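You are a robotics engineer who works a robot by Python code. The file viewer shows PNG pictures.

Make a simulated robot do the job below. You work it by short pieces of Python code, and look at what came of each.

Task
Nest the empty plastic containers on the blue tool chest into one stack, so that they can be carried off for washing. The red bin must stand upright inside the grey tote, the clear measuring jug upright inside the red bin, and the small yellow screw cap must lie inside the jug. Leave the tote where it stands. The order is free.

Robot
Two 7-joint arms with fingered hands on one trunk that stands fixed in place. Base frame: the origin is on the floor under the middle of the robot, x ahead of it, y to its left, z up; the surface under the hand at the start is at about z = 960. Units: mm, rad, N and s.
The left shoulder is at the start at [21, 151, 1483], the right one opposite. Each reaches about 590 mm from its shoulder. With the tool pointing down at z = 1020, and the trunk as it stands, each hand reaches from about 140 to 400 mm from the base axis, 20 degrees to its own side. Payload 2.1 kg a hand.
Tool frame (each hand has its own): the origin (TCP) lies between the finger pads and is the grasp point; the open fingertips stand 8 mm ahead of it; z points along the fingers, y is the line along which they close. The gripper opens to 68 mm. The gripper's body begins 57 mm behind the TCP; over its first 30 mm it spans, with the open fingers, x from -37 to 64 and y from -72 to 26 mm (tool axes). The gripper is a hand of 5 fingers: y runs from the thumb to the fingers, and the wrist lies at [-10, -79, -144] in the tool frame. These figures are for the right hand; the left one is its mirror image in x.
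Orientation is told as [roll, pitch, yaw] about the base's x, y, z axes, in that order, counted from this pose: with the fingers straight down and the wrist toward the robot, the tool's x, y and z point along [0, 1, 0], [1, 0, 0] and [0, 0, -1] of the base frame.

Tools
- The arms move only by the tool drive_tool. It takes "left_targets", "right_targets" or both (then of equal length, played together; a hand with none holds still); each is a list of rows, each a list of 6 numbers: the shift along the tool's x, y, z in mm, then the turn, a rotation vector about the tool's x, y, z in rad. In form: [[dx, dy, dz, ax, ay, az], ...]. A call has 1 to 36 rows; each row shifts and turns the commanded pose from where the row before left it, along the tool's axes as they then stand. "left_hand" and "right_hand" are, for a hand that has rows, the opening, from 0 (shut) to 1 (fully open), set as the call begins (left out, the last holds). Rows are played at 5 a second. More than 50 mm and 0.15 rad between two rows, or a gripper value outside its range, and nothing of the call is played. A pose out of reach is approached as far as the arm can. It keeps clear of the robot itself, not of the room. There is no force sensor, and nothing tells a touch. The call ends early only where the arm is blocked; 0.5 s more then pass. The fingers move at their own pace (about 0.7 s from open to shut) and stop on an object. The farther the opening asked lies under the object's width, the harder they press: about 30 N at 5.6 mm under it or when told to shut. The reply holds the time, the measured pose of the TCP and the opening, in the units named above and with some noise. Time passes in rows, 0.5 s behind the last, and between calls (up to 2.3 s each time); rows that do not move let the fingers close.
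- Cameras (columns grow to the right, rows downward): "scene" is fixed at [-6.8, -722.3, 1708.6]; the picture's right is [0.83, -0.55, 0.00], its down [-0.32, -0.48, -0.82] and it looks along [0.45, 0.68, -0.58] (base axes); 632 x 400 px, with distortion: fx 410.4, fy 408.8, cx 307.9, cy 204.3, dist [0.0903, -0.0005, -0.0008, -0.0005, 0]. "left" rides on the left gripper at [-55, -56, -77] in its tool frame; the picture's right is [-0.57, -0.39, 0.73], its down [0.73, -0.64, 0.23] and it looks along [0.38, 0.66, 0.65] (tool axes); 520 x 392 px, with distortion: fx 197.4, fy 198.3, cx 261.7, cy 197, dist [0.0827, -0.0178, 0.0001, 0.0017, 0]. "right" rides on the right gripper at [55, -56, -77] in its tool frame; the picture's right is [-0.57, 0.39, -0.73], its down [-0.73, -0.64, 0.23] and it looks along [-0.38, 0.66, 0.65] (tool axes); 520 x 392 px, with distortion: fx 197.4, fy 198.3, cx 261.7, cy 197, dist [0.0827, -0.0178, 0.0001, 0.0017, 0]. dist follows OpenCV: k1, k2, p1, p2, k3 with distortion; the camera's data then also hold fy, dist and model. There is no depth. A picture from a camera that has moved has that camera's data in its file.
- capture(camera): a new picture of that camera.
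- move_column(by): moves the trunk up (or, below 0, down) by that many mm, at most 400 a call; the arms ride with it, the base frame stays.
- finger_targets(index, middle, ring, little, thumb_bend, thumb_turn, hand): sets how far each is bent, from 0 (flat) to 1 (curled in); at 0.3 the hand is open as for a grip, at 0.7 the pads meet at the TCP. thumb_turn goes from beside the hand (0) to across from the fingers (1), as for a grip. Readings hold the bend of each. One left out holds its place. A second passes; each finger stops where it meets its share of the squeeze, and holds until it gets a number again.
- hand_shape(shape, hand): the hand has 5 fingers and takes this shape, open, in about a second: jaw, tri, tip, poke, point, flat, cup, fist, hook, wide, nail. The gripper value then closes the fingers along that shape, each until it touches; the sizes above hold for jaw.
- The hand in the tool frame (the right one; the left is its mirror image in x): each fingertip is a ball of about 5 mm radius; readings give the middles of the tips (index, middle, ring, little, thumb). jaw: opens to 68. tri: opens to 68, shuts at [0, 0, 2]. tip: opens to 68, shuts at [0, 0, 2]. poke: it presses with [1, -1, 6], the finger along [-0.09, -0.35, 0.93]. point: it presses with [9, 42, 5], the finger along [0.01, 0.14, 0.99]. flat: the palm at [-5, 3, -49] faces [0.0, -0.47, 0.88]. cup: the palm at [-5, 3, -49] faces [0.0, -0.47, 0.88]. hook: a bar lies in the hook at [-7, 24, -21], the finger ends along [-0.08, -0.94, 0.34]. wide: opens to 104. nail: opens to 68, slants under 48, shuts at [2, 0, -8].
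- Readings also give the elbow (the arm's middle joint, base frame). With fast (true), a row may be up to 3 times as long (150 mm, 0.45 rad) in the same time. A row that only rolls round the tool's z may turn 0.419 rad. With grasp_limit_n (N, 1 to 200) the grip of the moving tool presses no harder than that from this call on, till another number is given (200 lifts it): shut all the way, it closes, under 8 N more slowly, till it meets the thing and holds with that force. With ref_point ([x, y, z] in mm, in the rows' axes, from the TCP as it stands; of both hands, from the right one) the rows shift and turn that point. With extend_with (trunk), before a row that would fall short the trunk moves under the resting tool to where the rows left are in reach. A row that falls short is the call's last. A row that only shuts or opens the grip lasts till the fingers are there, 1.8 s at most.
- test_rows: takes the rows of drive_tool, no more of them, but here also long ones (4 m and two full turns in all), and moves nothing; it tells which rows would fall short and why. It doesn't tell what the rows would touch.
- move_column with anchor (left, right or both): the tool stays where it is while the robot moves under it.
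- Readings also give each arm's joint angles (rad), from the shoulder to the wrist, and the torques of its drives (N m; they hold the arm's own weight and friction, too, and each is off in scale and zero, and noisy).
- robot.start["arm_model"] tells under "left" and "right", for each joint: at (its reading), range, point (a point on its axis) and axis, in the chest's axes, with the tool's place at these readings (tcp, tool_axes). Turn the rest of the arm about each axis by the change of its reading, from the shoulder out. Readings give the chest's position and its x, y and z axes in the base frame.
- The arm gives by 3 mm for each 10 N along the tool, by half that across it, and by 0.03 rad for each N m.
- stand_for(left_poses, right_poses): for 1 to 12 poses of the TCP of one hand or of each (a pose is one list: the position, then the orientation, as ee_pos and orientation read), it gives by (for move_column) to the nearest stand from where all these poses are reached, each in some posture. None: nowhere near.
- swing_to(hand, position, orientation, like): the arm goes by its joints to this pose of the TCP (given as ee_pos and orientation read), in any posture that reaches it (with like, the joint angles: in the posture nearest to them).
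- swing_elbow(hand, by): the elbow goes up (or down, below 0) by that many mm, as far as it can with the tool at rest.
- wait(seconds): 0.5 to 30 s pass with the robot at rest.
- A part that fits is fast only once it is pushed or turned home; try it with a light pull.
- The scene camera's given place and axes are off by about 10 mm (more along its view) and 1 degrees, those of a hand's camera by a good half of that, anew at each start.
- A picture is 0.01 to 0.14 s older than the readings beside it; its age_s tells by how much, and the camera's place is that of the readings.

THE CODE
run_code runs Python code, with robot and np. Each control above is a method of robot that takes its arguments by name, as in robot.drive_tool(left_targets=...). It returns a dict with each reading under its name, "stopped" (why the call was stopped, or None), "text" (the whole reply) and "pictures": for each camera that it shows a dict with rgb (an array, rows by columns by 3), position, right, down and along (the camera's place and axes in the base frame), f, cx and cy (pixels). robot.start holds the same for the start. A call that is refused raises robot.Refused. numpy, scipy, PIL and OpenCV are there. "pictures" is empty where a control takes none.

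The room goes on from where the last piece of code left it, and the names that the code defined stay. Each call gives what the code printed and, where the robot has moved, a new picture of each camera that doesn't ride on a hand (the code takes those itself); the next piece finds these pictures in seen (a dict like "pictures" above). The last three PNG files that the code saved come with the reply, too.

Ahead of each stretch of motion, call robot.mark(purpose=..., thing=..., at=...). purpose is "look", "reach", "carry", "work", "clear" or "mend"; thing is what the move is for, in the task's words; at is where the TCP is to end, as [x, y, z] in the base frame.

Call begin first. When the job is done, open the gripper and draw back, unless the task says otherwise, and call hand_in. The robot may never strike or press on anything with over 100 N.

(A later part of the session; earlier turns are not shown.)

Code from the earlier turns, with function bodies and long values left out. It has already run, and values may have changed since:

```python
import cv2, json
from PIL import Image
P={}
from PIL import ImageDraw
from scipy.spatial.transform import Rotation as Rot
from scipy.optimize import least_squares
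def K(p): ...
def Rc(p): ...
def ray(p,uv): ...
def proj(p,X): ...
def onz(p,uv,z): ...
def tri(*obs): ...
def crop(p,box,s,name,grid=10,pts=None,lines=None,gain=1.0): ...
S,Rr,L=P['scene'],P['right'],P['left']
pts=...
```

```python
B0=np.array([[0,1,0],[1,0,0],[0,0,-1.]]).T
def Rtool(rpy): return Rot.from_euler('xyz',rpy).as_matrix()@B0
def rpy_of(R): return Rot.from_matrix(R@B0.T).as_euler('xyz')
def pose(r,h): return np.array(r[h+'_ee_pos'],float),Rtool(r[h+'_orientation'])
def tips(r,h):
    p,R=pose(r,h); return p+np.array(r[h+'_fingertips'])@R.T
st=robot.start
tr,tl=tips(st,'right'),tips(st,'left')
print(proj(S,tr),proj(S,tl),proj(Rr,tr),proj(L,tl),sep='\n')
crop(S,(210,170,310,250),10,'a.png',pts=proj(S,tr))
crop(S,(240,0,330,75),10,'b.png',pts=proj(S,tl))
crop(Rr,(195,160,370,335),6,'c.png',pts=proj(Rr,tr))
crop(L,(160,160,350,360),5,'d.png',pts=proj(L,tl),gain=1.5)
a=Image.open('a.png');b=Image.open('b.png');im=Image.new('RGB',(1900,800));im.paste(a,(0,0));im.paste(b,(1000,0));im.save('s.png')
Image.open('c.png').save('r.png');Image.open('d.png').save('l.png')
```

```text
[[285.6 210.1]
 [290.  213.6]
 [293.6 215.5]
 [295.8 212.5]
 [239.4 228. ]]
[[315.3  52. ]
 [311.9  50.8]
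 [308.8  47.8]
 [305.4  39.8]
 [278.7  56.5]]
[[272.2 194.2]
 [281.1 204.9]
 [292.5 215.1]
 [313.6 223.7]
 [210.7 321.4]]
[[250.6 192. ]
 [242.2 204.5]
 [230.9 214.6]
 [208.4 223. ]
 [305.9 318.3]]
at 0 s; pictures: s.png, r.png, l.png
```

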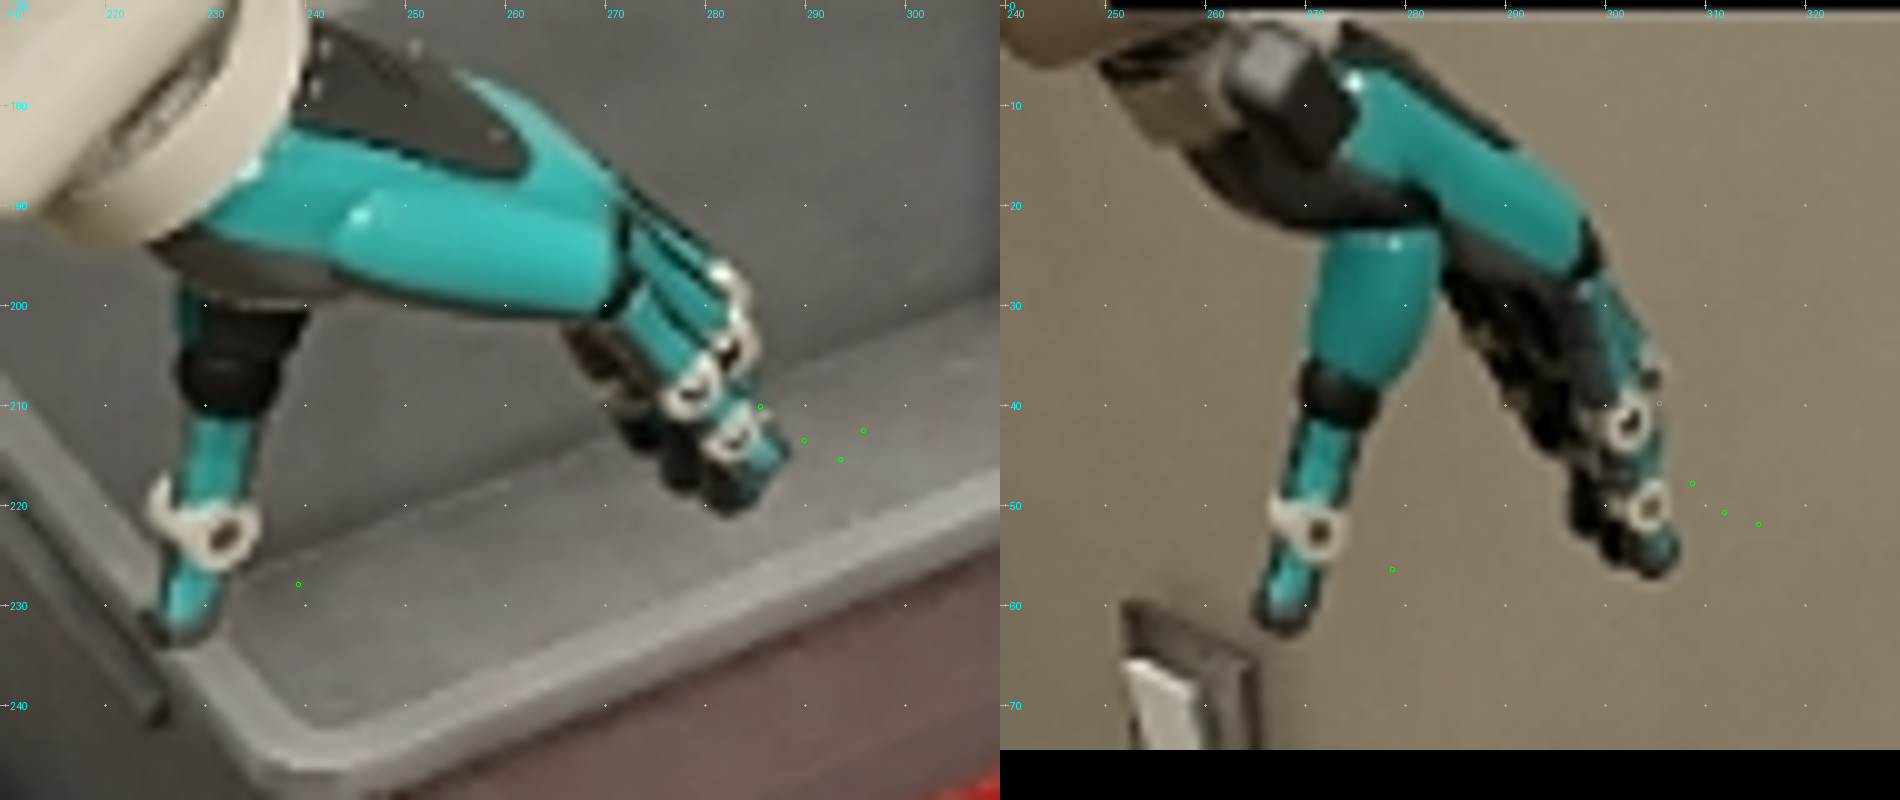

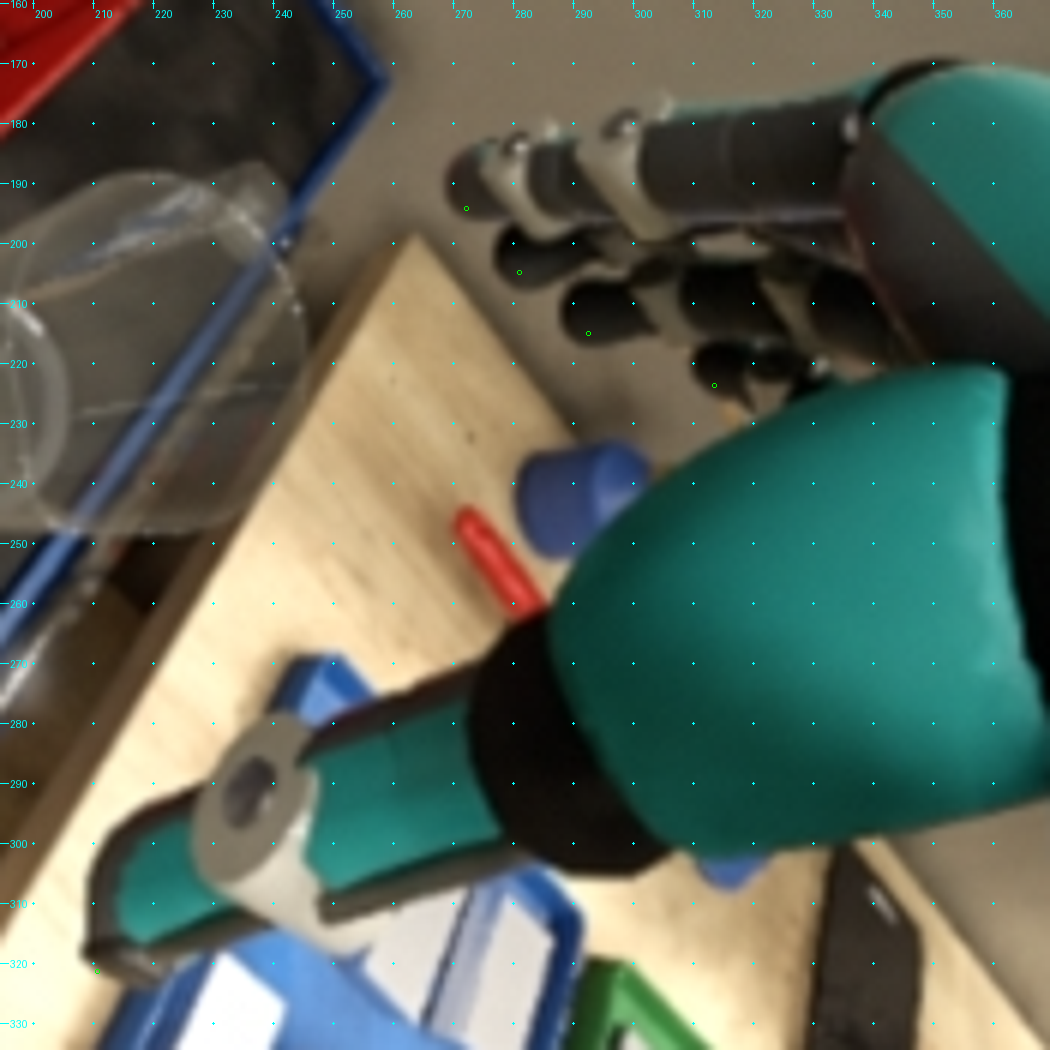

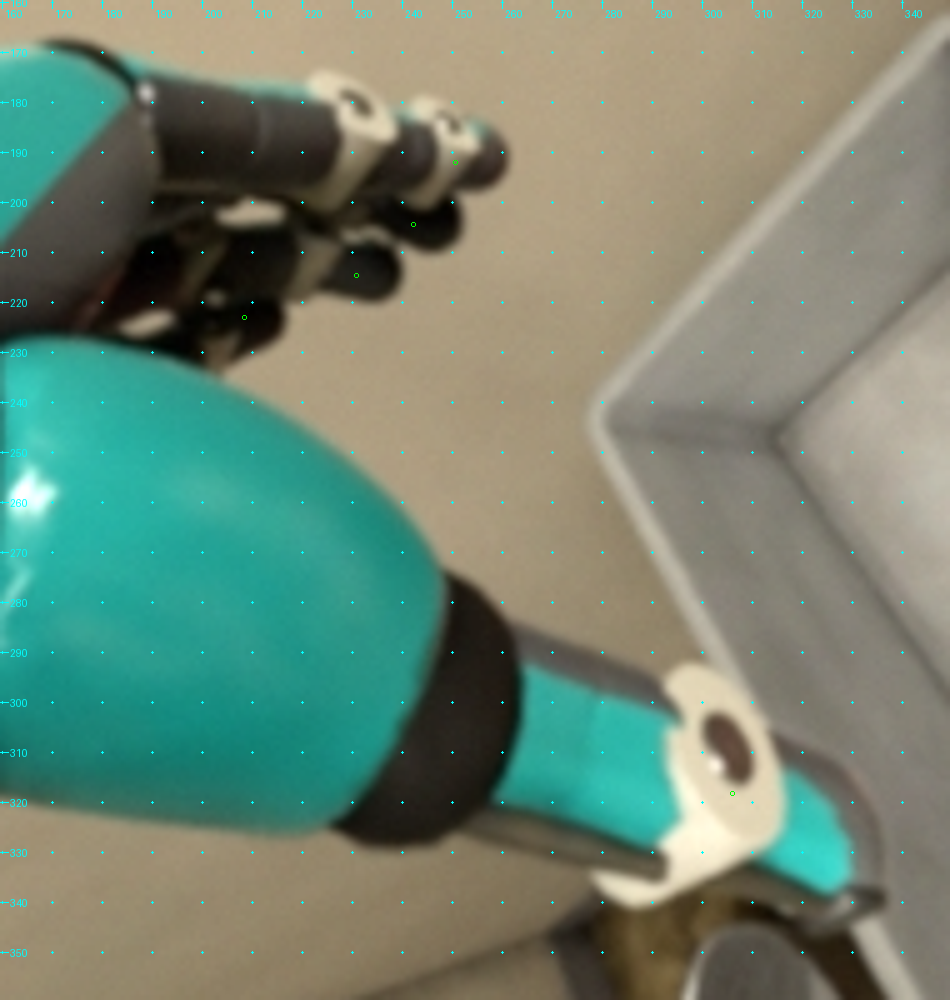

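```python
def corr(p,c):
    q=dict(p); R=Rc(p); q['position']=np.array(p['position'])+R.T@c[:3]
    R2=Rot.from_rotvec(c[3:]).as_matrix()@R; q['right'],q['down'],q['along']=R2; return q
RAW={'S0':('scene',P['scene']),'R0':('right',P['right']),'L0':('left',P['left'])}
known=[]
for X,uv in zip(tr,[(273.8,212),(278,216),(282,218),(285.5,215),(227.8,231.3)]): known.append(('S0',X,uv,1.2))
for X,uv in zip(tl[[0,1,2,4]],[(305,55),(301.5,53.5),(298,50.5),(267.7,60.3)]): known.append(('S0',X,uv,1.2))
for X,uv,s in zip(tr,[(275,190),(282.5,202),(293.5,211.5),(314.5,220.5),(218,311)],[1.5]*4+[4]): known.append(('R0',X,uv,s))
for X,uv,s in zip(tl,[(255,191),(246,203.5),(234.5,214),(211.5,223.5),(325,329)],[1.5]*4+[4]): known.append(('L0',X,uv,s))
OB={
'bNLt':[('S0',(248.5,275.5)),('R0',(51,144))],
'bNRt':[('S0',(284.5,320.5)),('R0',(147,223.5))],
'bFLt':[('S0',(335,237)),('R0',(177.5,91.5)),('L0',(439,201))],
'bFRt':[('S0',(376,272.5)),('R0',(224.5,151.5))],
'bFLf':[('S0',(332,275)),('R0',(154.5,122.5))],
'bNRb':[('S0',(286,359)),('R0',(123,231))],
'bNLb':[('S0',(253.5,315)),('R0',(49,175))],
'blow':[('S0',(337,257)),('R0',(170,110.5))],
'cap':[('S0',(300.6,363.6)),('R0',(146.5,237.3))],
'jugb':[('S0',(349.5,372)),('R0',(186.3,227))],
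'jugt':[('S0',(354,323.5)),('R0',(221,218))],
'cFR':[('S0',(485,320)),('R0',(258.5,173)),('L0',(495,54))],
'tFR':[('S0',(376,191)),('R0',(222,42)),('L0',(352,162))],
'tFL':[('S0',(312,149)),('L0',(277.5,243))],
'tFLf':[('S0',(311.5,199)),('L0',(315,247))],
'tNR':[('S0',(239.5,245.5)),('R0',(25,93))],
}
def BA():
    global C,X3
    names=list(OB); cams=['scene','right','left']
    x0=np.concatenate([np.zeros(18)]+[tri(*[(RAW[k][1],uv) for k,uv in OB[n]])[0] for n in names])
    def f(x):
        cc={c:x[6*i:6*i+6] for i,c in enumerate(cams)}; Q={k:corr(p,cc[c]) for k,(c,p) in RAW.items()}
        X={n:x[18+3*i:21+3*i] for i,n in enumerate(names)}; r=[]
        r+=list(cc['scene']/[10,10,15,.0175,.0175,.0175])
        for c in cams[1:]: r+=list(cc[c]/[5,5,7,.011,.011,.011])
        for k,Y,uv,s in known: r+=list((proj(Q[k],Y)[0]-uv)/s)
        for n in names:
            for k,uv in OB[n]: r+=list((proj(Q[k],X[n])[0]-uv)/1.0)
        for g in (['bNLt','bNRt','bFLt','bFRt'],['tFR','tFL','tNR']):
            z=np.array([X[n][2] for n in g]); r+=list((z-z.mean())/1.5)
        r+=list((X['jugb']-X['jugt'])[:2]/3)
        r+=list((X['bNRb']-X['bNRt'])[:2]/3)
        r+=[(X['bNRb'][2]-960)/6,(X['bNLb'][2]-960)/6]
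        return np.array(r)
    s=least_squares(f,x0,loss='soft_l1',x_scale='jac')
    C={c:s.x[6*i:6*i+6] for i,c in enumerate(cams)}; X3={n:s.x[18+3*i:21+3*i] for i,n in enumerate(names)}
    for c in cams: print(c,C[c][:3],np.degrees(C[c][3:]))
    for n in names: print(n,X3[n],[ (proj(corr(RAW[k][1],C[RAW[k][0]]),X3[n])[0]-uv).round(1).tolist() for k,uv in OB[n]])
    print('cost',s.cost)
BA()
S,Rr,L=[corr(P[c],C[c]) for c in ['scene','right','left']]
```

```text
scene [6.9 2.2 1.8] [-0.5 -0.9 -0.1]
right [-1.8  2.  -5.1] [ 0. -0.  0.]
left [-3.6  0.7  7.5] [ 0.   0.  -0.1]
bNLt [ 255.5 -134.1 1081.5] [[0.1, -0.3], [-0.0, 0.1]]
bNRt [ 256.2 -279.1 1081.7] [[0.2, 0.1], [-0.2, -0.4]]
bFLt [ 487.1 -133.7 1081.4] [[0.1, -0.3], [-0.0, -0.1], [0.1, -0.0]]
bFRt [ 486.7 -279.5 1081.8] [[0.3, -0.0], [-0.5, 0.1]]
bFLf [ 479.9 -138.6  962.3] [[-0.0, 0.1], [0.0, -0.0]]
bNRb [ 257.3 -277.1  961.1] [[-0.1, 0.1], [0.1, 0.3]]
bNLb [ 256.8 -138.   959.4] [[0.2, -0.2], [-0.1, 0.1]]
blow [ 488.  -144.5 1024.3] [[0.0, -0.1], [-0.1, 0.1]]
cap [ 269.7 -312.5  978.9] [[-0.1, 0.0], [0.0, -0.0]]
jugb [ 351.  -367.   951.4] [[-0.2, 0.0], [0.1, 0.0]]
jugt [ 350.4 -366.8 1097.3] [[-0.2, 0.4], [0.4, -0.5]]
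cFR [ 679.9 -437.9  962. ] [[-0.2, 0.0], [0.4, 0.6], [-0.2, 0.0]]
tFR [ 639.6 -100.2 1139. ] [[-0.1, 0.2], [0.5, -0.2], [0.1, 0.2]]
tFL [ 638.7  184.3 1139.1] [[-0.2, -0.4], [0.2, -0.2]]
tFLf [635.6 178.3 960.1] [[-0.1, 0.0], [-0.0, -0.1]]
tNR [ 257.8 -102.2 1139.6] [[1.0, 0.4], [-0.2, -0.0]]
cost 7.155655567538994
at 0 s; pictures: none, as the robot has not moved
```

```python
def circ(c,r,n=90):
    a=np.linspace(0,2*np.pi,n); return np.c_[c[0]+r*np.cos(a),c[1]+r*np.sin(a),np.full(n,c[2])]
def fitc(obs,x0):
    def f(x): return [np.linalg.norm(onz(p,uv,x[2])[:2]-x[:2])-x[3] for p,uv in obs]
    s=least_squares(f,x0); return s.x,s.fun
rim=[(S,u) for u in [(349,296.8),(335,301),(325,310),(321,322),(360,298.3),(372,304),(385,318),(387.4,328),(383,340),(372,347.5),(358,350),(345,348)]]+[(Rr,u) for u in [(219,188),(205,193),(198.5,202),(230,191.5),(243,208),(245.8,220),(241,238),(232,246),(218,248.5),(205,247),(199.5,241)]]
print(*fitc(rim,[350,-367,1097,55]))
bot=[(S,u) for u in [(350,394.3),(335,390),(326,381),(366,389.5),(373,381),(347,351.5),(330,358)]]+[(Rr,u) for u in [(166.5,227),(171,214),(187,207.3),(201,213),(206,227),(202,241),(186,248.3),(172,242)]]
print(*fitc(bot,[350,-367,955,45]))
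cap=[(S,u) for u in [(300.5,353),(288.7,363.5),(312.5,363.5),(300.5,374),(292,356.2),(309,356.2)]]+[(Rr,u) for u in [(147,225),(159.8,236),(145,249.6),(133.2,238),(137,229),(156,245)]]
print(*fitc(cap,[270,-312,979,25]))
for z in (952,955,958): print(z,onz(S,(300.7,381.3),z),onz(Rr,(129.7,240),z))
print('spout',tri((S,(321,339)),(Rr,(195,220))))
print('handle outer top',tri((S,(391,305)),(Rr,(240,188.5))))
for z in (1080,1090,1100): print(z,onz(S,(386,302),z),onz(S,(396,310),z),onz(S,(373,309),z),onz(S,(381,316),z))
for n,uv in [('tNL',(189.5,187)),]: print(n,onz(S,uv,1139.5))
print('chest near left',onz(S,(180.5,233),962),'near right',onz(Rr,(173,294),962))
print('tote edge',[onz(Rr,u,1139.5) for u in [(100,69),(100,79),(160,54),(160,62.5),(5,69),(2,81)]])
print('bin lip',[onz(Rr,u,1081.5) for u in [(100,184),(102,181.5),(125,203.5),(127,200.5),(190,186),(189,184.5),(110,118.5),(110.5,120)]])
```

```text
[ 348.  -367.2 1103.7   60.1] [ 0.6 -2.  -3.  -1.9 -0.1 -1.5 -0.2  0.7  0.4 -1.3 -2.6 -3.1  1.4  0.1
 -1.2  1.5  0.7  1.6  0.1 -1.6 -1.1  6.4  5.9]
[ 349.9 -368.6  957.2   49.4] [-1.9  0.8  2.8 -2.5 -1.1 -4.6 -1.8  0.3  1.9  1.   3.1  0.9  1.9 -0.4
 -0.5]
[ 269.9 -312.6  980.1   23.4] [-0.5  0.1 -0.  -0.5  0.1 -0.7  0.6  0.3  0.3 -0.6  0.6  0.3]
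952 [ 258.9 -329.3  952. ] [ 254.7 -298.3  952. ]
955 [ 257.9 -330.9  955. ] [ 254.  -297.9  955. ]
958 [ 256.9 -332.5  958. ] [ 253.3 -297.5  958. ]
spout (array([ 309.7, -337.2, 1065.4]), [12.0, 12.0])
handle outer top (array([ 447. , -365.1, 1086.7]), [1.0, 1.0])
1080 [ 447.7 -350.7 1080. ] [ 449.8 -376.1 1080. ] [ 414.3 -349.8 1080. ] [ 415.5 -371.  1080. ]
1090 [ 440.6 -356.7 1090. ] [ 442.6 -381.7 1090. ] [ 407.7 -355.8 1090. ] [ 408.9 -376.7 1090. ]
1100 [ 433.4 -362.7 1100. ] [ 435.4 -387.3 1100. ] [ 401.  -361.8 1100. ] [ 402.2 -382.3 1100. ]
tNL [ 255.2  177.9 1139.5]
chest near left [223.9 239.7 962. ] near right [ 224.4 -438.2  962. ]
tote edge [array([ 343.6,  -96.2, 1139.5]), array([ 333.4, -106.4, 1139.5]), array([ 450. ,  -94.6, 1139.5]), array([ 438. , -105.5, 1139.5]), array([ 262.1,  -79.3, 1139.5]), array([ 251.8,  -88.5, 1139.5])]
bin lip [array([ 256.2, -199.2, 1081.5]), array([ 260.3, -197.8, 1081.5]), array([ 257.6, -237.9, 1081.5]), array([ 262.5, -236.3, 1081.5]), array([ 356.9, -282.7, 1081.5]), array([ 357.6, -279.4, 1081.5]), array([ 337. , -132.1, 1081.5]), array([ 335.8, -134.1, 1081.5])]
at 0 s; pictures: none, as the robot has not moved
```

```python
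rim2=[(S,u) for u in [(349,296.8),(335,301),(325,310),(360,298.3),(372,304),(385,318),(387.4,328),(383,340),(372,347.5),(358,350),(345,348)]]+[(Rr,u) for u in [(219,188),(205,193),(198.5,202),(230,191.5),(243,208),(245.8,220),(241,238),(232,246),(218,248.5)]]
xj,res=fitc(rim2,[350,-367,1097,55]); print(xj,res)
def ov(p): return [proj(p,circ(xj[:3],xj[3])),proj(p,circ([350,-368,956],48))]
crop(S,(310,285,405,400),10,'s.png',lines=ov(S),gain=1.6)
crop(Rr,(160,175,260,260),10,'r.png',lines=ov(Rr),gain=1.5)
print(tri((S,(321.5,340)),(Rr,(200,243))))
```

```text
[ 349.8 -367.5 1103.8   59.2] [ 0.7 -0.9 -1.1 -0.5 -2.3 -1.   0.2  0.6 -0.4 -1.  -0.9  1.3  1.   0.4
  0.9 -0.1  1.1  0.7 -0.   1.3]
(array([ 281.8, -362.6, 1098.5]), [1.0, 1.0])
at 0 s; pictures: s.png, r.png
```

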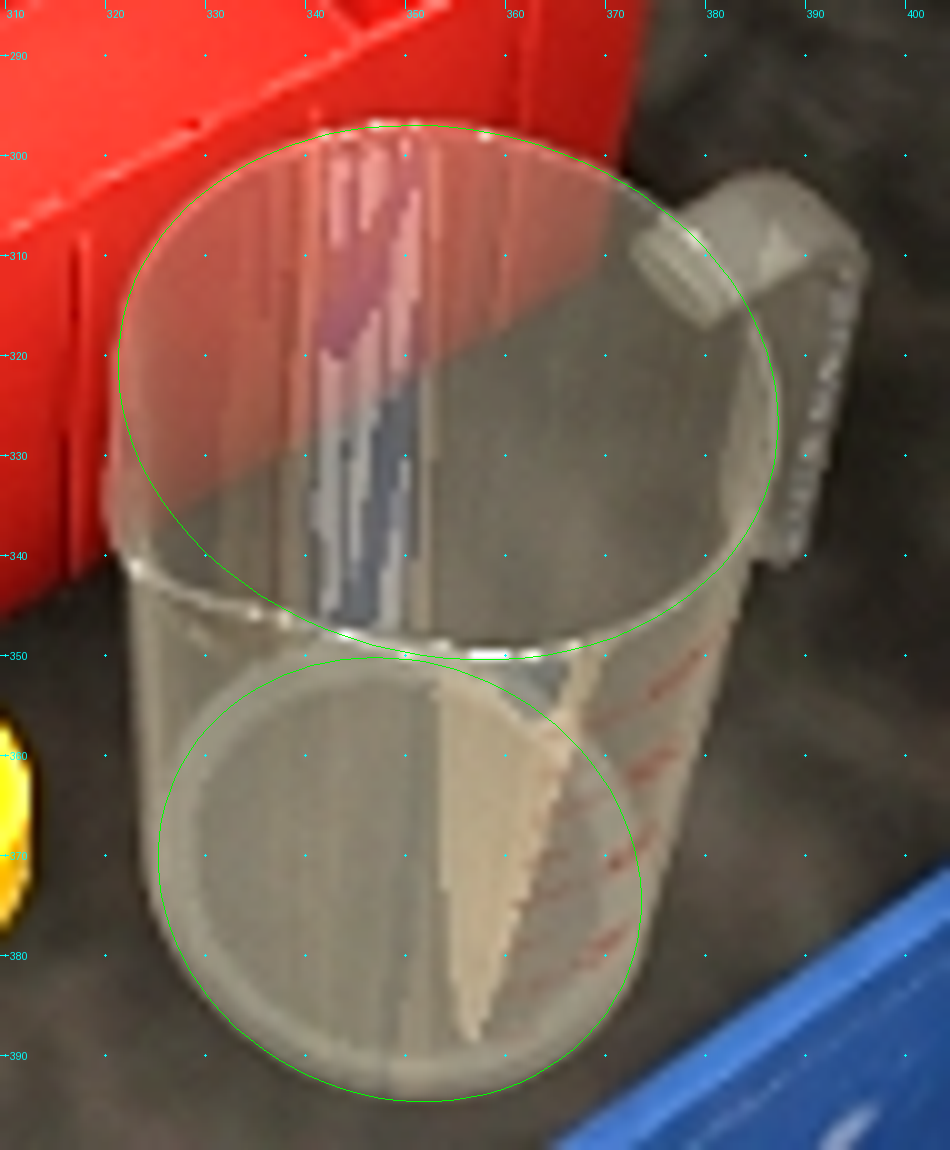

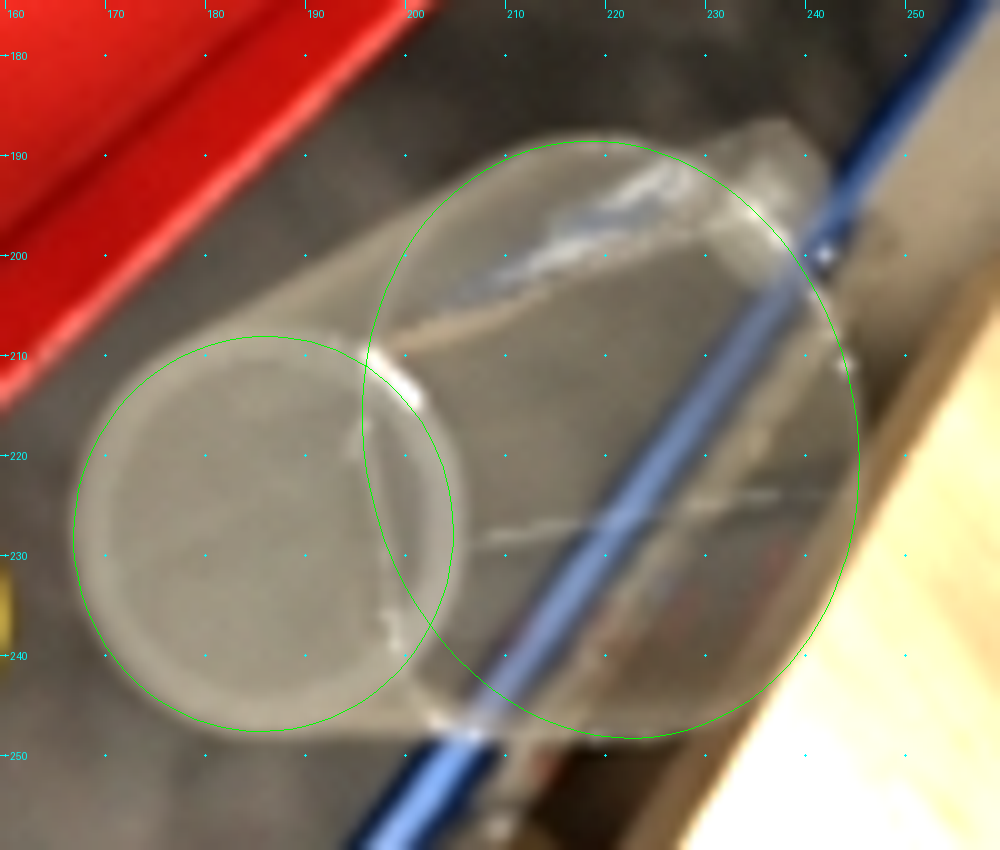

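```python
pl,Rl=pose(st,'left')
for n,a,b in [('idx PIP',(302.5,41.5),(231,180)),('idx DIP',(304.5,50),(249.5,184)),('idx MCP',(298,28),(189,178)),('th IP',(271.5,52.7),(305,309)),('th MCP',(273.5,39.5),(250,303)),('th base',(277.5,23),(140,266))]:
    X,e=tri((S,a),(L,b)); print(n,Rl.T@(X-pl),e)
pr,Rr0=pose(st,'right')
print('scene-only right hand outline on tool-x planes')
def onplane(p,uv,p0,n):
    o,d=ray(p,uv); return o+d*((p0-o)@n)/(d@n)
for n,uv,x in [('little MCP',(271.5,196),-30),('little PIP',(279,208.5),-33),('little DIP',(283,212.5),-33),('th IP',(231.8,223),-6),('th MCP',(232,206),0),('heel',(225,194),-15),('flange low',(216,192),-10),('flange top',(240,170),-10),('wrist low',(192,181),-10)]:
    print(n,Rr0.T@(onplane(S,uv,pr+Rr0[:,0]*x,Rr0[:,0])-pr))
poses={'binpick':[256,-206,1045,0,0,0],'binup':[256,-206,1310,0,-.2,0],'binover':[370,20,1310,0,-.2,0],'binput':[370,20,1050,0,-.2,0],
'cap':[270,-312,970,0,0,-1.57],'capin':[350,-367,1030,0,.4,-.9],'jugpick':[295,-367,1070,0,0,0],'jugput':[395,20,1075,0,0,0],'jugover':[395,20,1290,0,0,0],'jughandle':[430,-367,1065,0,0,0],'jughput':[530,0,1068,0,0,0]}
for k,v in poses.items():
    r=robot.stand_for(right_poses=[v]); print(k,r['text'] if isinstance(r,dict) else r)
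```

```text
idx PIP [-10.4  29.2 -23. ] [0.3, 0.3]
idx DIP [-9.1 34.6 -7.3] [0.2, 0.2]
idx MCP [ -9.9  19.9 -46.5] [0.5, 0.5]
th IP [ -5.7 -34.1 -11.3] [0.3, 0.3]
th MCP [ -5.1 -29.  -32.8] [0.2, 0.2]
th base [ -7.2 -19.6 -60.2] [1.7, 1.7]
scene-only right hand outline on tool-x planes
little MCP [-30.   16.5 -53.5]
little PIP [-33.   25.7 -31.1]
little DIP [-33.   31.9 -21.8]
th IP [ -6.  -34.1 -14. ]
th MCP [ -0.  -28.6 -37. ]
heel [-15.  -42.2 -69.7]
flange low [-10.  -51.7 -73.4]
flange top [-10.  -16.3 -94.4]
wrist low [-10.  -79.1 -98.8]
binpick by: 0.0
binup by: 100.0
binover by: 0.0
binput by: -200.0
cap by: -200.0
capin by: -300.0
jugpick by: -100.0
jugput by: -200.0
jugover by: 0.0
jughandle by: -300.0
jughput by: None
at 0 s; pictures: scene
```

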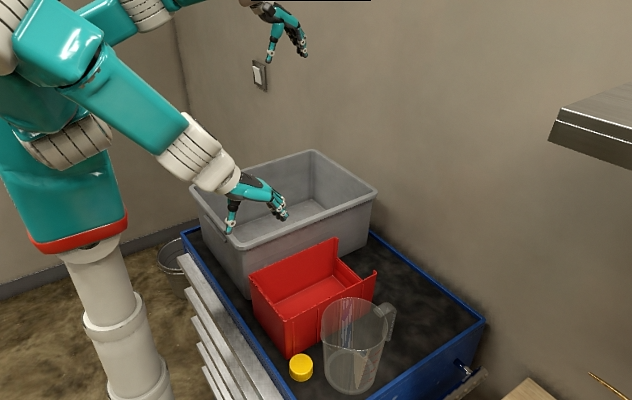

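```python
from scipy.spatial.transform import Slerp
from scipy.interpolate import PchipInterpolator
def rows_between(seq):
    out=[]
    for (p0,R0),(p1,R1) in zip(seq[:-1],seq[1:]):
        out.append(list(R0.T@(p1-p0))+list(Rot.from_matrix(R0.T@R1).as_rotvec()))
    return [[float(v) for v in r] for r in out]
def ypr(yaw=0,pitch=0,roll=0): return Rtool(np.radians([roll,pitch,yaw]))
def test(h,start,wps,dz=0):
    seq=[start]+[(np.array(p,float)+[0,0,dz],R) for p,R in wps]
    try: return robot.test_rows(**{h+'_targets':rows_between(seq)})['text']
    except robot.Refused as e: return 'REFUSED '+str(e)
for dz in (200,250):
    w=[([256,-206,1120],ypr()),([256,-206,1045],ypr()),([262,-215,1200],ypr(0,-8)),([280,-200,1290],ypr(0,-8)),([360,10,1290],ypr(0,-8)),([360,10,1050],ypr(0,-8)),([360,10,1200],ypr(0,0))]
    print(dz,test('right',pose(st,'right'),w,dz))
print(test('left',pose(st,'left'),[([330,150,1450],ypr()),([270,280,1420],ypr())]))
```

```text
200 right hand would fall short: row 1, 2, 3, 4, 5, 6, 7 (row 1: joint 4 at its end (1 is at the shoulder); short by 99.0 mm and 0.0 rad; another posture of the arm reaches the last pose; with extend_with the robot looks for a place from which the rows are in reach)
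right fingertips at the last pose, as now bent (base frame): [[398.0, 16.0, 1399.0], [399.0, 5.0, 1398.0], [398.0, -6.0, 1401.0], [396.0, -16.0, 1413.0], [321.0, 12.0, 1400.0]]
250 right hand would fall short: row 1, 2, 3, 5, 6, 7 (row 1: joint 4 at its end (1 is at the shoulder); short by 98.0 mm and 0.0 rad; the last pose is in reach with the trunk moved by 50.0 mm; with extend_with the robot looks for a place from which the rows are in reach)
right fingertips at the last pose, as now bent (base frame): [[397.0, 16.0, 1449.0], [398.0, 5.0, 1448.0], [398.0, -6.0, 1451.0], [396.0, -16.0, 1463.0], [320.0, 12.0, 1450.0]]
every row is in reach
left fingertips at the last pose, as now bent (base frame): [[305.0, 277.0, 1418.0], [306.0, 288.0, 1417.0], [306.0, 299.0, 1420.0], [304.0, 309.0, 1432.0], [228.0, 281.0, 1419.0]]
at 0 s; pictures: scene
```

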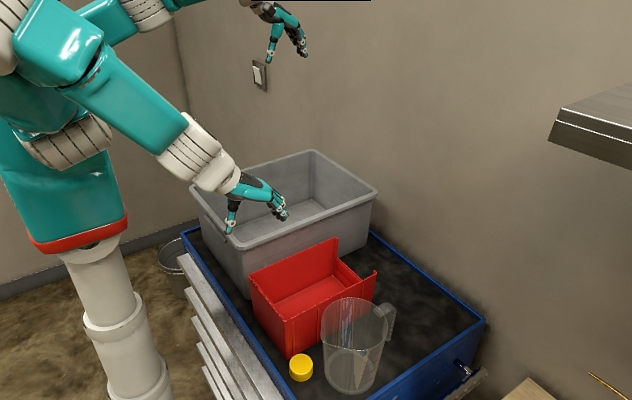

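```python
AM=st['arm_model']
def fk(h,q,chest=(5.9,-3.3,1482.4),cax=None):
    m=AM[h]; R=np.eye(3); t=np.zeros(3); pts=[];axs=[]
    for i in range(7):
        p=np.array(m['point'][i]); a=np.array(m['axis'][i]); a=a/np.linalg.norm(a)
        pts.append(R@p+t); axs.append(R@a)
        Ri=Rot.from_rotvec(a*(q[i]-m['at'][i])).as_matrix()
        t=R@(p-Ri@p)+t; R=R@Ri
    tcp=R@np.array(m['tcp'])+t; Rt=R@np.array(m['tool_axes']).T
    A=np.array(st['chest axes'] if cax is None else cax).T; c=np.array(chest)
    return A@tcp+c,A@Rt,np.array(pts)@A.T+c,np.array(axs)@A.T
q0=np.array(st['right_joint angles'])
p,R,pts,axs=fk('right',q0); print(p,pts, R.T@(pts[6]-p),R.T@(pts[5]-p))
for q4 in (0.035,.3,.6,1,1.5,2,2.3,2.513):
    q=q0.copy();q[3]=q4; _,_,pts,_=fk('right',q); print(q4,np.linalg.norm(pts[5]-pts[1]))
lo,hi=np.array(AM['right']['range']).T
def ik(h,p,R,q,dz=0,w=3.0,mid=0.0):
    lo,hi=np.array(AM[h]['range']).T
    def f(x):
        pp,RR,_,_=fk(h,x,(5.9,-3.3,1482.4+dz))
        return np.r_[pp-p,200*Rot.from_matrix(RR@R.T).as_rotvec(),w*(x-q),mid*((x-(lo+hi)/2)/(hi-lo)*2)**4]
    s=least_squares(f,np.clip(q,lo+1e-3,hi-1e-3),bounds=(lo,hi)); return s.x,np.linalg.norm(s.fun[:3]),np.linalg.norm(s.fun[3:6])/200
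```

```text
[ 200.7 -287.4 1348.3] [[  21.6  -92.2 1482.5]
 [  21.7 -151.4 1482.5]
 [   6.4 -189.5 1533.7]
 [ -11.1 -294.7 1646. ]
 [  39.  -310.4 1600.8]
 [ 121.5 -297.3 1492.1]
 [ 154.6 -297.3 1448.2]] [ -9.9 -46.1 -99.9] [ -10.   -79.2 -143.8]
0.035 420.75394494426104
0.3 422.8022925122784
0.6 416.1937662686254
1 392.92370711143826
1.5 342.0250565564715
2 269.9426919340074
2.3 218.37499933651097
2.513 178.77588984613138
at 0 s; pictures: none, as the robot has not moved
```

```python
def yp(yaw=0,pitch=0,roll=0): return ypr(yaw,pitch,roll)
for dz in (120,150,170):
    w=[([240,-265,1150],ypr()),([256,-206,1100],ypr()),([256,-206,1045],ypr()),([280,-206,1110],ypr(0,-6)),([320,-206,1200],ypr(0,-8)),([340,-180,1270],ypr(0,-8)),([360,-80,1280],ypr(0,-8)),([360,10,1260],ypr(0,-8)),([360,10,1050],ypr(0,-8)),([360,10,1180],ypr(0,0)),
       ([330,-150,1190],ypr(-30)),([280,-270,1120],ypr(-70)),([270,-312,1020],ypr(-90)),([270,-312,970],ypr(-90)),([265,-300,1100],ypr(-90)),([300,-330,1140],ypr(-70,15)),([350,-367,1125],ypr(-60,25)),([350,-367,1035],ypr(-60,25)),([350,-367,1125],ypr(-60,25)),([295,-367,1125],ypr(0,0)),([295,-367,1070],ypr(0,0)),([320,-330,1250],ypr()),([360,-200,1310],ypr()),([395,10,1300],ypr()),([395,10,1075],ypr())]
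    print(dz,test('right',pose(st,'right'),w,dz))
```

```text
120 right hand would fall short: row 24 (row 24: the arm would meet the other arm; short by 57.0 mm and 0.0 rad; another posture of the arm reaches the last pose; with extend_with the robot looks for a place from which the rows are in reach)
right fingertips at the last pose, as now bent (base frame): [[433.0, 16.0, 1194.0], [434.0, 5.0, 1193.0], [434.0, -6.0, 1196.0], [432.0, -16.0, 1208.0], [356.0, 12.0, 1195.0]]
150 right hand would fall short: row 24, 25 (row 24: the arm would meet the other arm; short by 141.0 mm and 0.0 rad; another posture of the arm reaches the last pose; with extend_with the robot looks for a place from which the rows are in reach)
right fingertips at the last pose, as now bent (base frame): [[433.0, 16.0, 1224.0], [434.0, 5.0, 1223.0], [434.0, -6.0, 1226.0], [432.0, -16.0, 1238.0], [356.0, 12.0, 1225.0]]
170 right hand would fall short: row 24, 25 (row 24: the arm would meet the other arm; short by 143.0 mm and 0.0 rad; another posture of the arm reaches the last pose; with extend_with the robot looks for a place from which the rows are in reach)
right fingertips at the last pose, as now bent (base frame): [[433.0, 16.0, 1244.0], [434.0, 5.0, 1243.0], [434.0, -6.0, 1246.0], [432.0, -16.0, 1258.0], [356.0, 12.0, 1245.0]]
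at 0 s; pictures: scene
```

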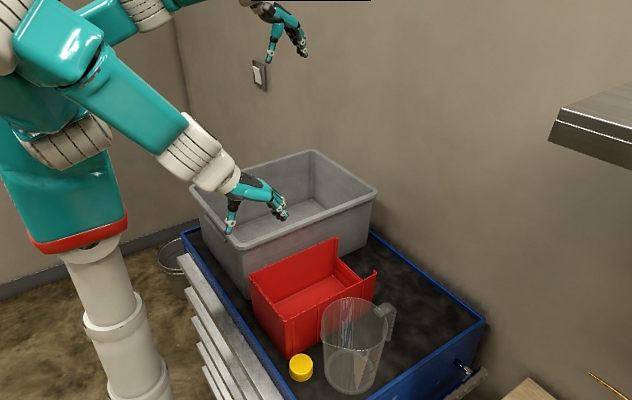

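```python
CMD={'right':pose(st,'right'),'left':pose(st,'left')}
def plan(start,wps,v=36,w=0.125,n=None,ease=2.0):
    Ps=np.array([start[0]]+[np.array(p,float) for p,_ in wps]); Rs=[start[1]]+[R for _,R in wps]
    rv=np.array([Rot.from_matrix(R@Rs[0].T).as_rotvec() for R in Rs])
    d=np.maximum(np.linalg.norm(np.diff(Ps,axis=0),axis=1)/v,np.linalg.norm(np.diff(rv,axis=0),axis=1)/w)+1e-6
    s=np.r_[0,np.cumsum(d)]
    fp=PchipInterpolator(s,Ps); fr=PchipInterpolator(s,rv)
    u=np.linspace(0,s[-1],600); pp=fp(u); rr=fr(u)
    ds=np.maximum(np.linalg.norm(np.diff(pp,axis=0),axis=1)/v,np.linalg.norm(np.diff(rr,axis=0),axis=1)/w)+1e-9
    a=np.r_[0,np.cumsum(ds)]
    N=n or max(2,int(np.ceil(a[-1]+ease)))
    t=np.linspace(0,N,2001); e=min(ease,N/2); vel=np.minimum(1,np.minimum(t,N-t)/e); c=np.cumsum(vel); c=(c-c[0])/(c[-1]-c[0])*a[-1]
    uu=np.interp(np.interp(np.arange(N+1),t,c),a,u)
    return [(fp(x),Rot.from_rotvec(fr(x)).as_matrix()@Rs[0]) for x in uu]
def show(r):
    global LAST; LAST=r
    print('t',r['time'],'stopped',r['stopped'])
    for h in ('right','left'):
        if h+'_ee_pos' in r: print(h,r[h+'_ee_pos'],np.degrees(r[h+'_orientation']).round(1),'open',r[h+'_opening'],'elbow',r[h+'_elbow'])
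    print('q',r['right_joint angles'],'tau',r['right_joint torques']); print('tips',r['right_fingertips'],r['right_bend'],'chest',r.get('chest position'))
def go(wps,hand=None,left=None,pre=0,post=0,dry=False,kw={},**k):
    seq=plan(CMD['right'],wps,**k); a={}
    if left is not None:
        sl=plan(CMD['left'],left,**k); N=max(len(seq),len(sl))-1
        k2=dict(k);k2['n']=N; seq=plan(CMD['right'],wps,**k2); sl=plan(CMD['left'],left,**k2)
        a['left_targets']=[[0.]*6]*pre+rows_between(sl)+[[0.]*6]*post
    a['right_targets']=[[0.]*6]*pre+rows_between(seq)+[[0.]*6]*post
    t=robot.test_rows(**a)['text']
    if dry or 'fall short' in t:
        print(len(a['right_targets']),'rows;',t); return None
    if hand is not None: a['right_hand']=hand
    r=robot.drive_tool(**a,**kw)
    CMD['right']=seq[-1] if not r['stopped'] else pose(r,'right')
    if left is not None: CMD['left']=sl[-1]
    show(r); return r
def cap_(c):
    p=robot.capture(camera=c)['pictures'][c]; P[c]=p; return corr(p,C[c])
robot.mark(purpose='reach',thing='red bin',at=[256,-204,1046])
r=robot.move_column(by=-140); show(r)
CMD={h:pose(r,h) for h in ('right','left')}
go([([240,-265,1160],ypr()),([256,-204,1104],ypr())],left=[([375,110,1350],ypr()),([290,260,1345],ypr())],hand=0.6)
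Rr=cap_('right'); S=cap_('scene')
def binmodel(c=(254.5,-206.6,957),R=np.eye(3)):
    t=np.array([[0,-74,125],[234,-74,125],[234,74,125],[0,74,125],[0,-74,125]],float); b=t.copy(); b[:,2]=0
    Ls=[t,b]+[np.array([t[i],b[i]]) for i in range(4)]
    return [np.concatenate([np.linspace(l[i],l[i+1],12) for i in range(len(l)-1)])@R.T+c for l in Ls]
crop(Rr,(0,0,520,392),2,'r.png',grid=40,lines=[proj(Rr,l) for l in binmodel()[:1]])
crop(S,(160,120,420,400),4,'s.png',grid=20,pts=proj(S,tips(LAST,'right')))
```

```text
t 2.2 stopped None
right [203.1, -289.5, 1207.8] [0.2 0.2 0.1] open 67.5 elbow [-24.1, -301.1, 1495.5]
left [413.3, -48.4, 1353.5] [0.1 0.1 0.1] open 67.8 elbow [221.0, 121.9, 1443.8]
q [0.419, 2.464, -0.962, 2.522, 1.096, -0.169, 0.949] tau [0.71, 3.17, 1.3, -0.93, -0.05, 0.01, -0.01]
tips [[3.2, 38.1, 2.7], [-7.7, 39.2, 2.9], [-18.3, 39.0, -0.2], [-27.6, 37.2, -12.1], [0.4, -39.4, 1.4]] [0.3, 0.3, 0.3, 0.3, 0.3, 0.97] chest [7.1, -1.7, 1342.7]
t 5.9 stopped None
right [256.8, -203.2, 1104.5] [-0.1 -0.1  0.1] open 41.0 elbow [52.4, -368.2, 1308.3]
left [285.0, 260.0, 1344.8] [0. 0. 0.] open 67.8 elbow [66.8, 361.3, 1372.5]
q [0.424, 1.466, -0.942, 2.463, 0.445, -1.045, 1.269] tau [2.03, 3.1, 2.32, 0.63, -0.07, 0.0, -0.05]
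tips [[4.7, 25.7, 3.4], [-7.8, 25.7, 3.4], [-17.2, 24.5, 0.7], [-28.4, 26.2, -8.1], [0.2, -24.8, 1.3]] [0.46, 0.46, 0.46, 0.46, 0.46, 1.0] chest [6.9, 0.4, 1343.4]
at 6 s; pictures: scene, r.png, s.png
```

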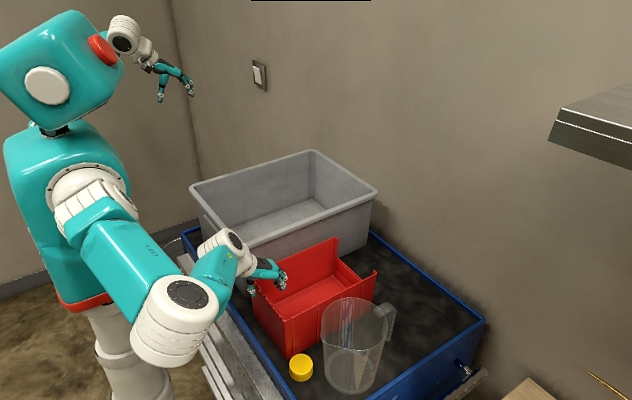

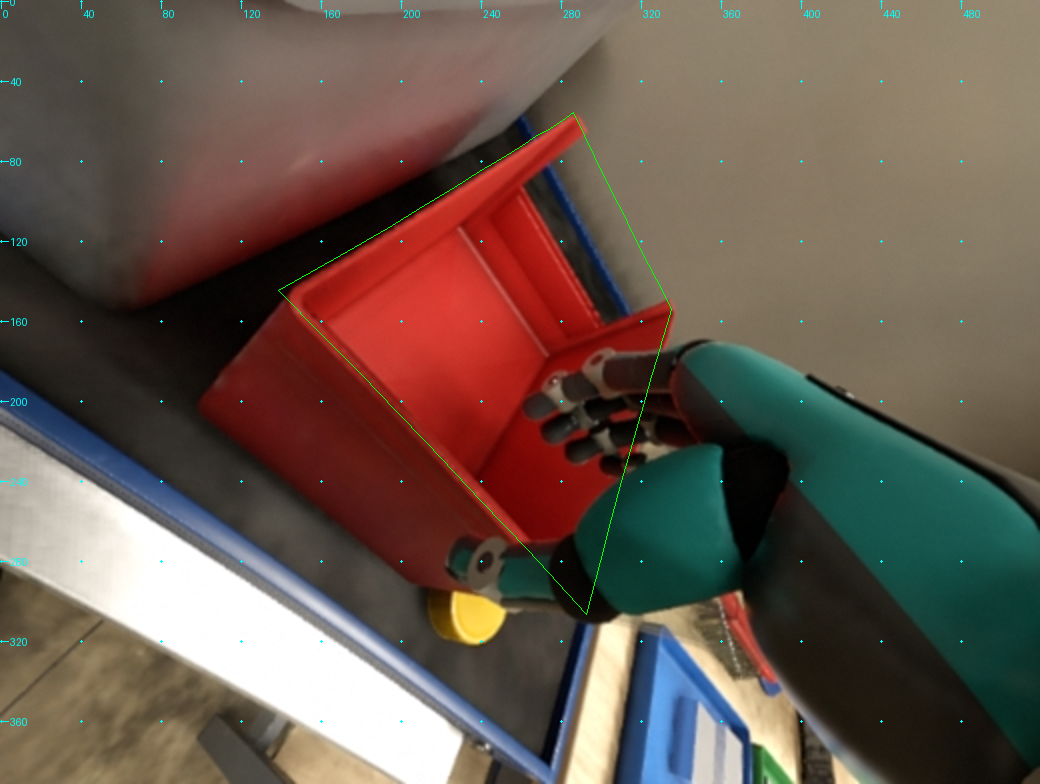

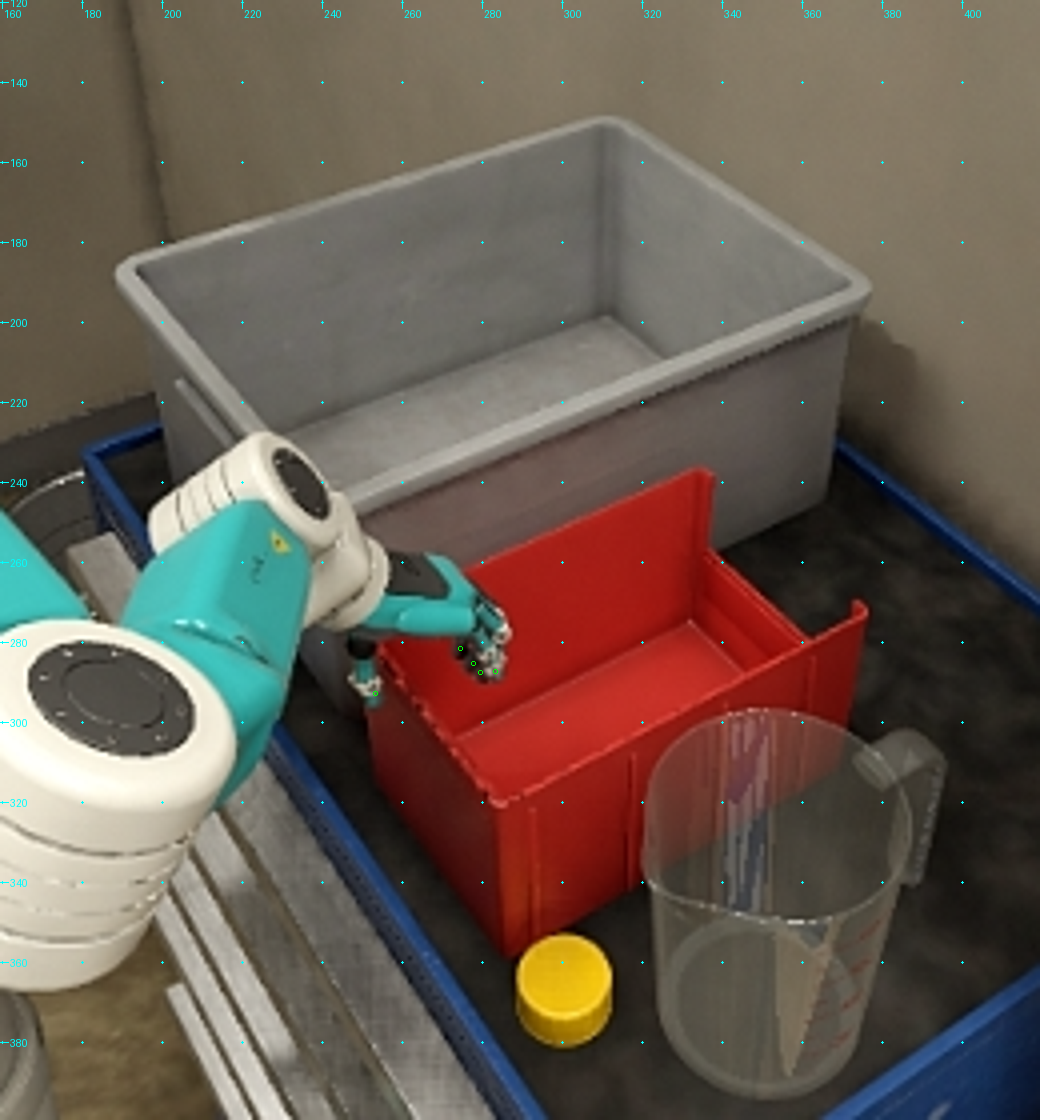

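```python
RAW['R1']=('right',P['right'])
go([([256.5,-204.5,1046],ypr())],v=25)
r=robot.drive_tool(right_targets=[[0.]*6],right_hand=0.0); show(r)
Rr=cap_('right'); S=cap_('scene')
crop(Rr,(0,0,520,392),2,'r.png',grid=40,lines=[proj(Rr,l) for l in binmodel((255.5,-206.6,957))[:1]])
crop(S,(200,220,400,400),5,'s.png',grid=20,lines=[proj(S,l) for l in binmodel((255.5,-206.6,957))[:1]])
```

```text
t 7.2 stopped None
right [255.6, -204.5, 1046.0] [-0.1 -0.1  0.1] open 41.0 elbow [57.3, -354.4, 1276.0]
left [284.9, 259.6, 1344.5] [0. 0. 0.] open 67.8 elbow [66.8, 361.3, 1372.5]
q [0.297, 1.33, -1.025, 2.274, 0.202, -0.942, 1.323] tau [1.71, 3.41, 2.06, 1.01, -0.15, 0.02, 0.02]
tips [[4.7, 25.7, 3.4], [-7.8, 25.7, 3.4], [-17.2, 24.5, 0.7], [-28.4, 26.2, -8.1], [0.2, -24.8, 1.3]] [0.46, 0.46, 0.46, 0.46, 0.46, 1.0] chest [7.1, 0.4, 1343.4]
t 9.8 stopped None
right [255.9, -204.6, 1045.7] [-0.1 -0.1  0.2] open 0.1 elbow [57.3, -354.4, 1276.0]
left [285.0, 259.6, 1344.5] [0. 0. 0.] open 67.8 elbow [66.8, 361.3, 1372.5]
q [0.297, 1.33, -1.025, 2.272, 0.201, -0.939, 1.321] tau [1.63, 4.21, 2.28, 1.22, -0.17, -0.02, 0.08]
tips [[4.3, 3.1, 3.6], [-7.9, 0.0, 1.4], [-17.3, -2.4, 0.7], [-26.9, -2.1, -7.9], [3.3, -4.0, 2.6]] [0.7, 0.72, 0.72, 0.73, 0.71, 0.97] chest [7.1, 0.4, 1343.4]
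at 10 s; pictures: scene, r.png, s.png
```

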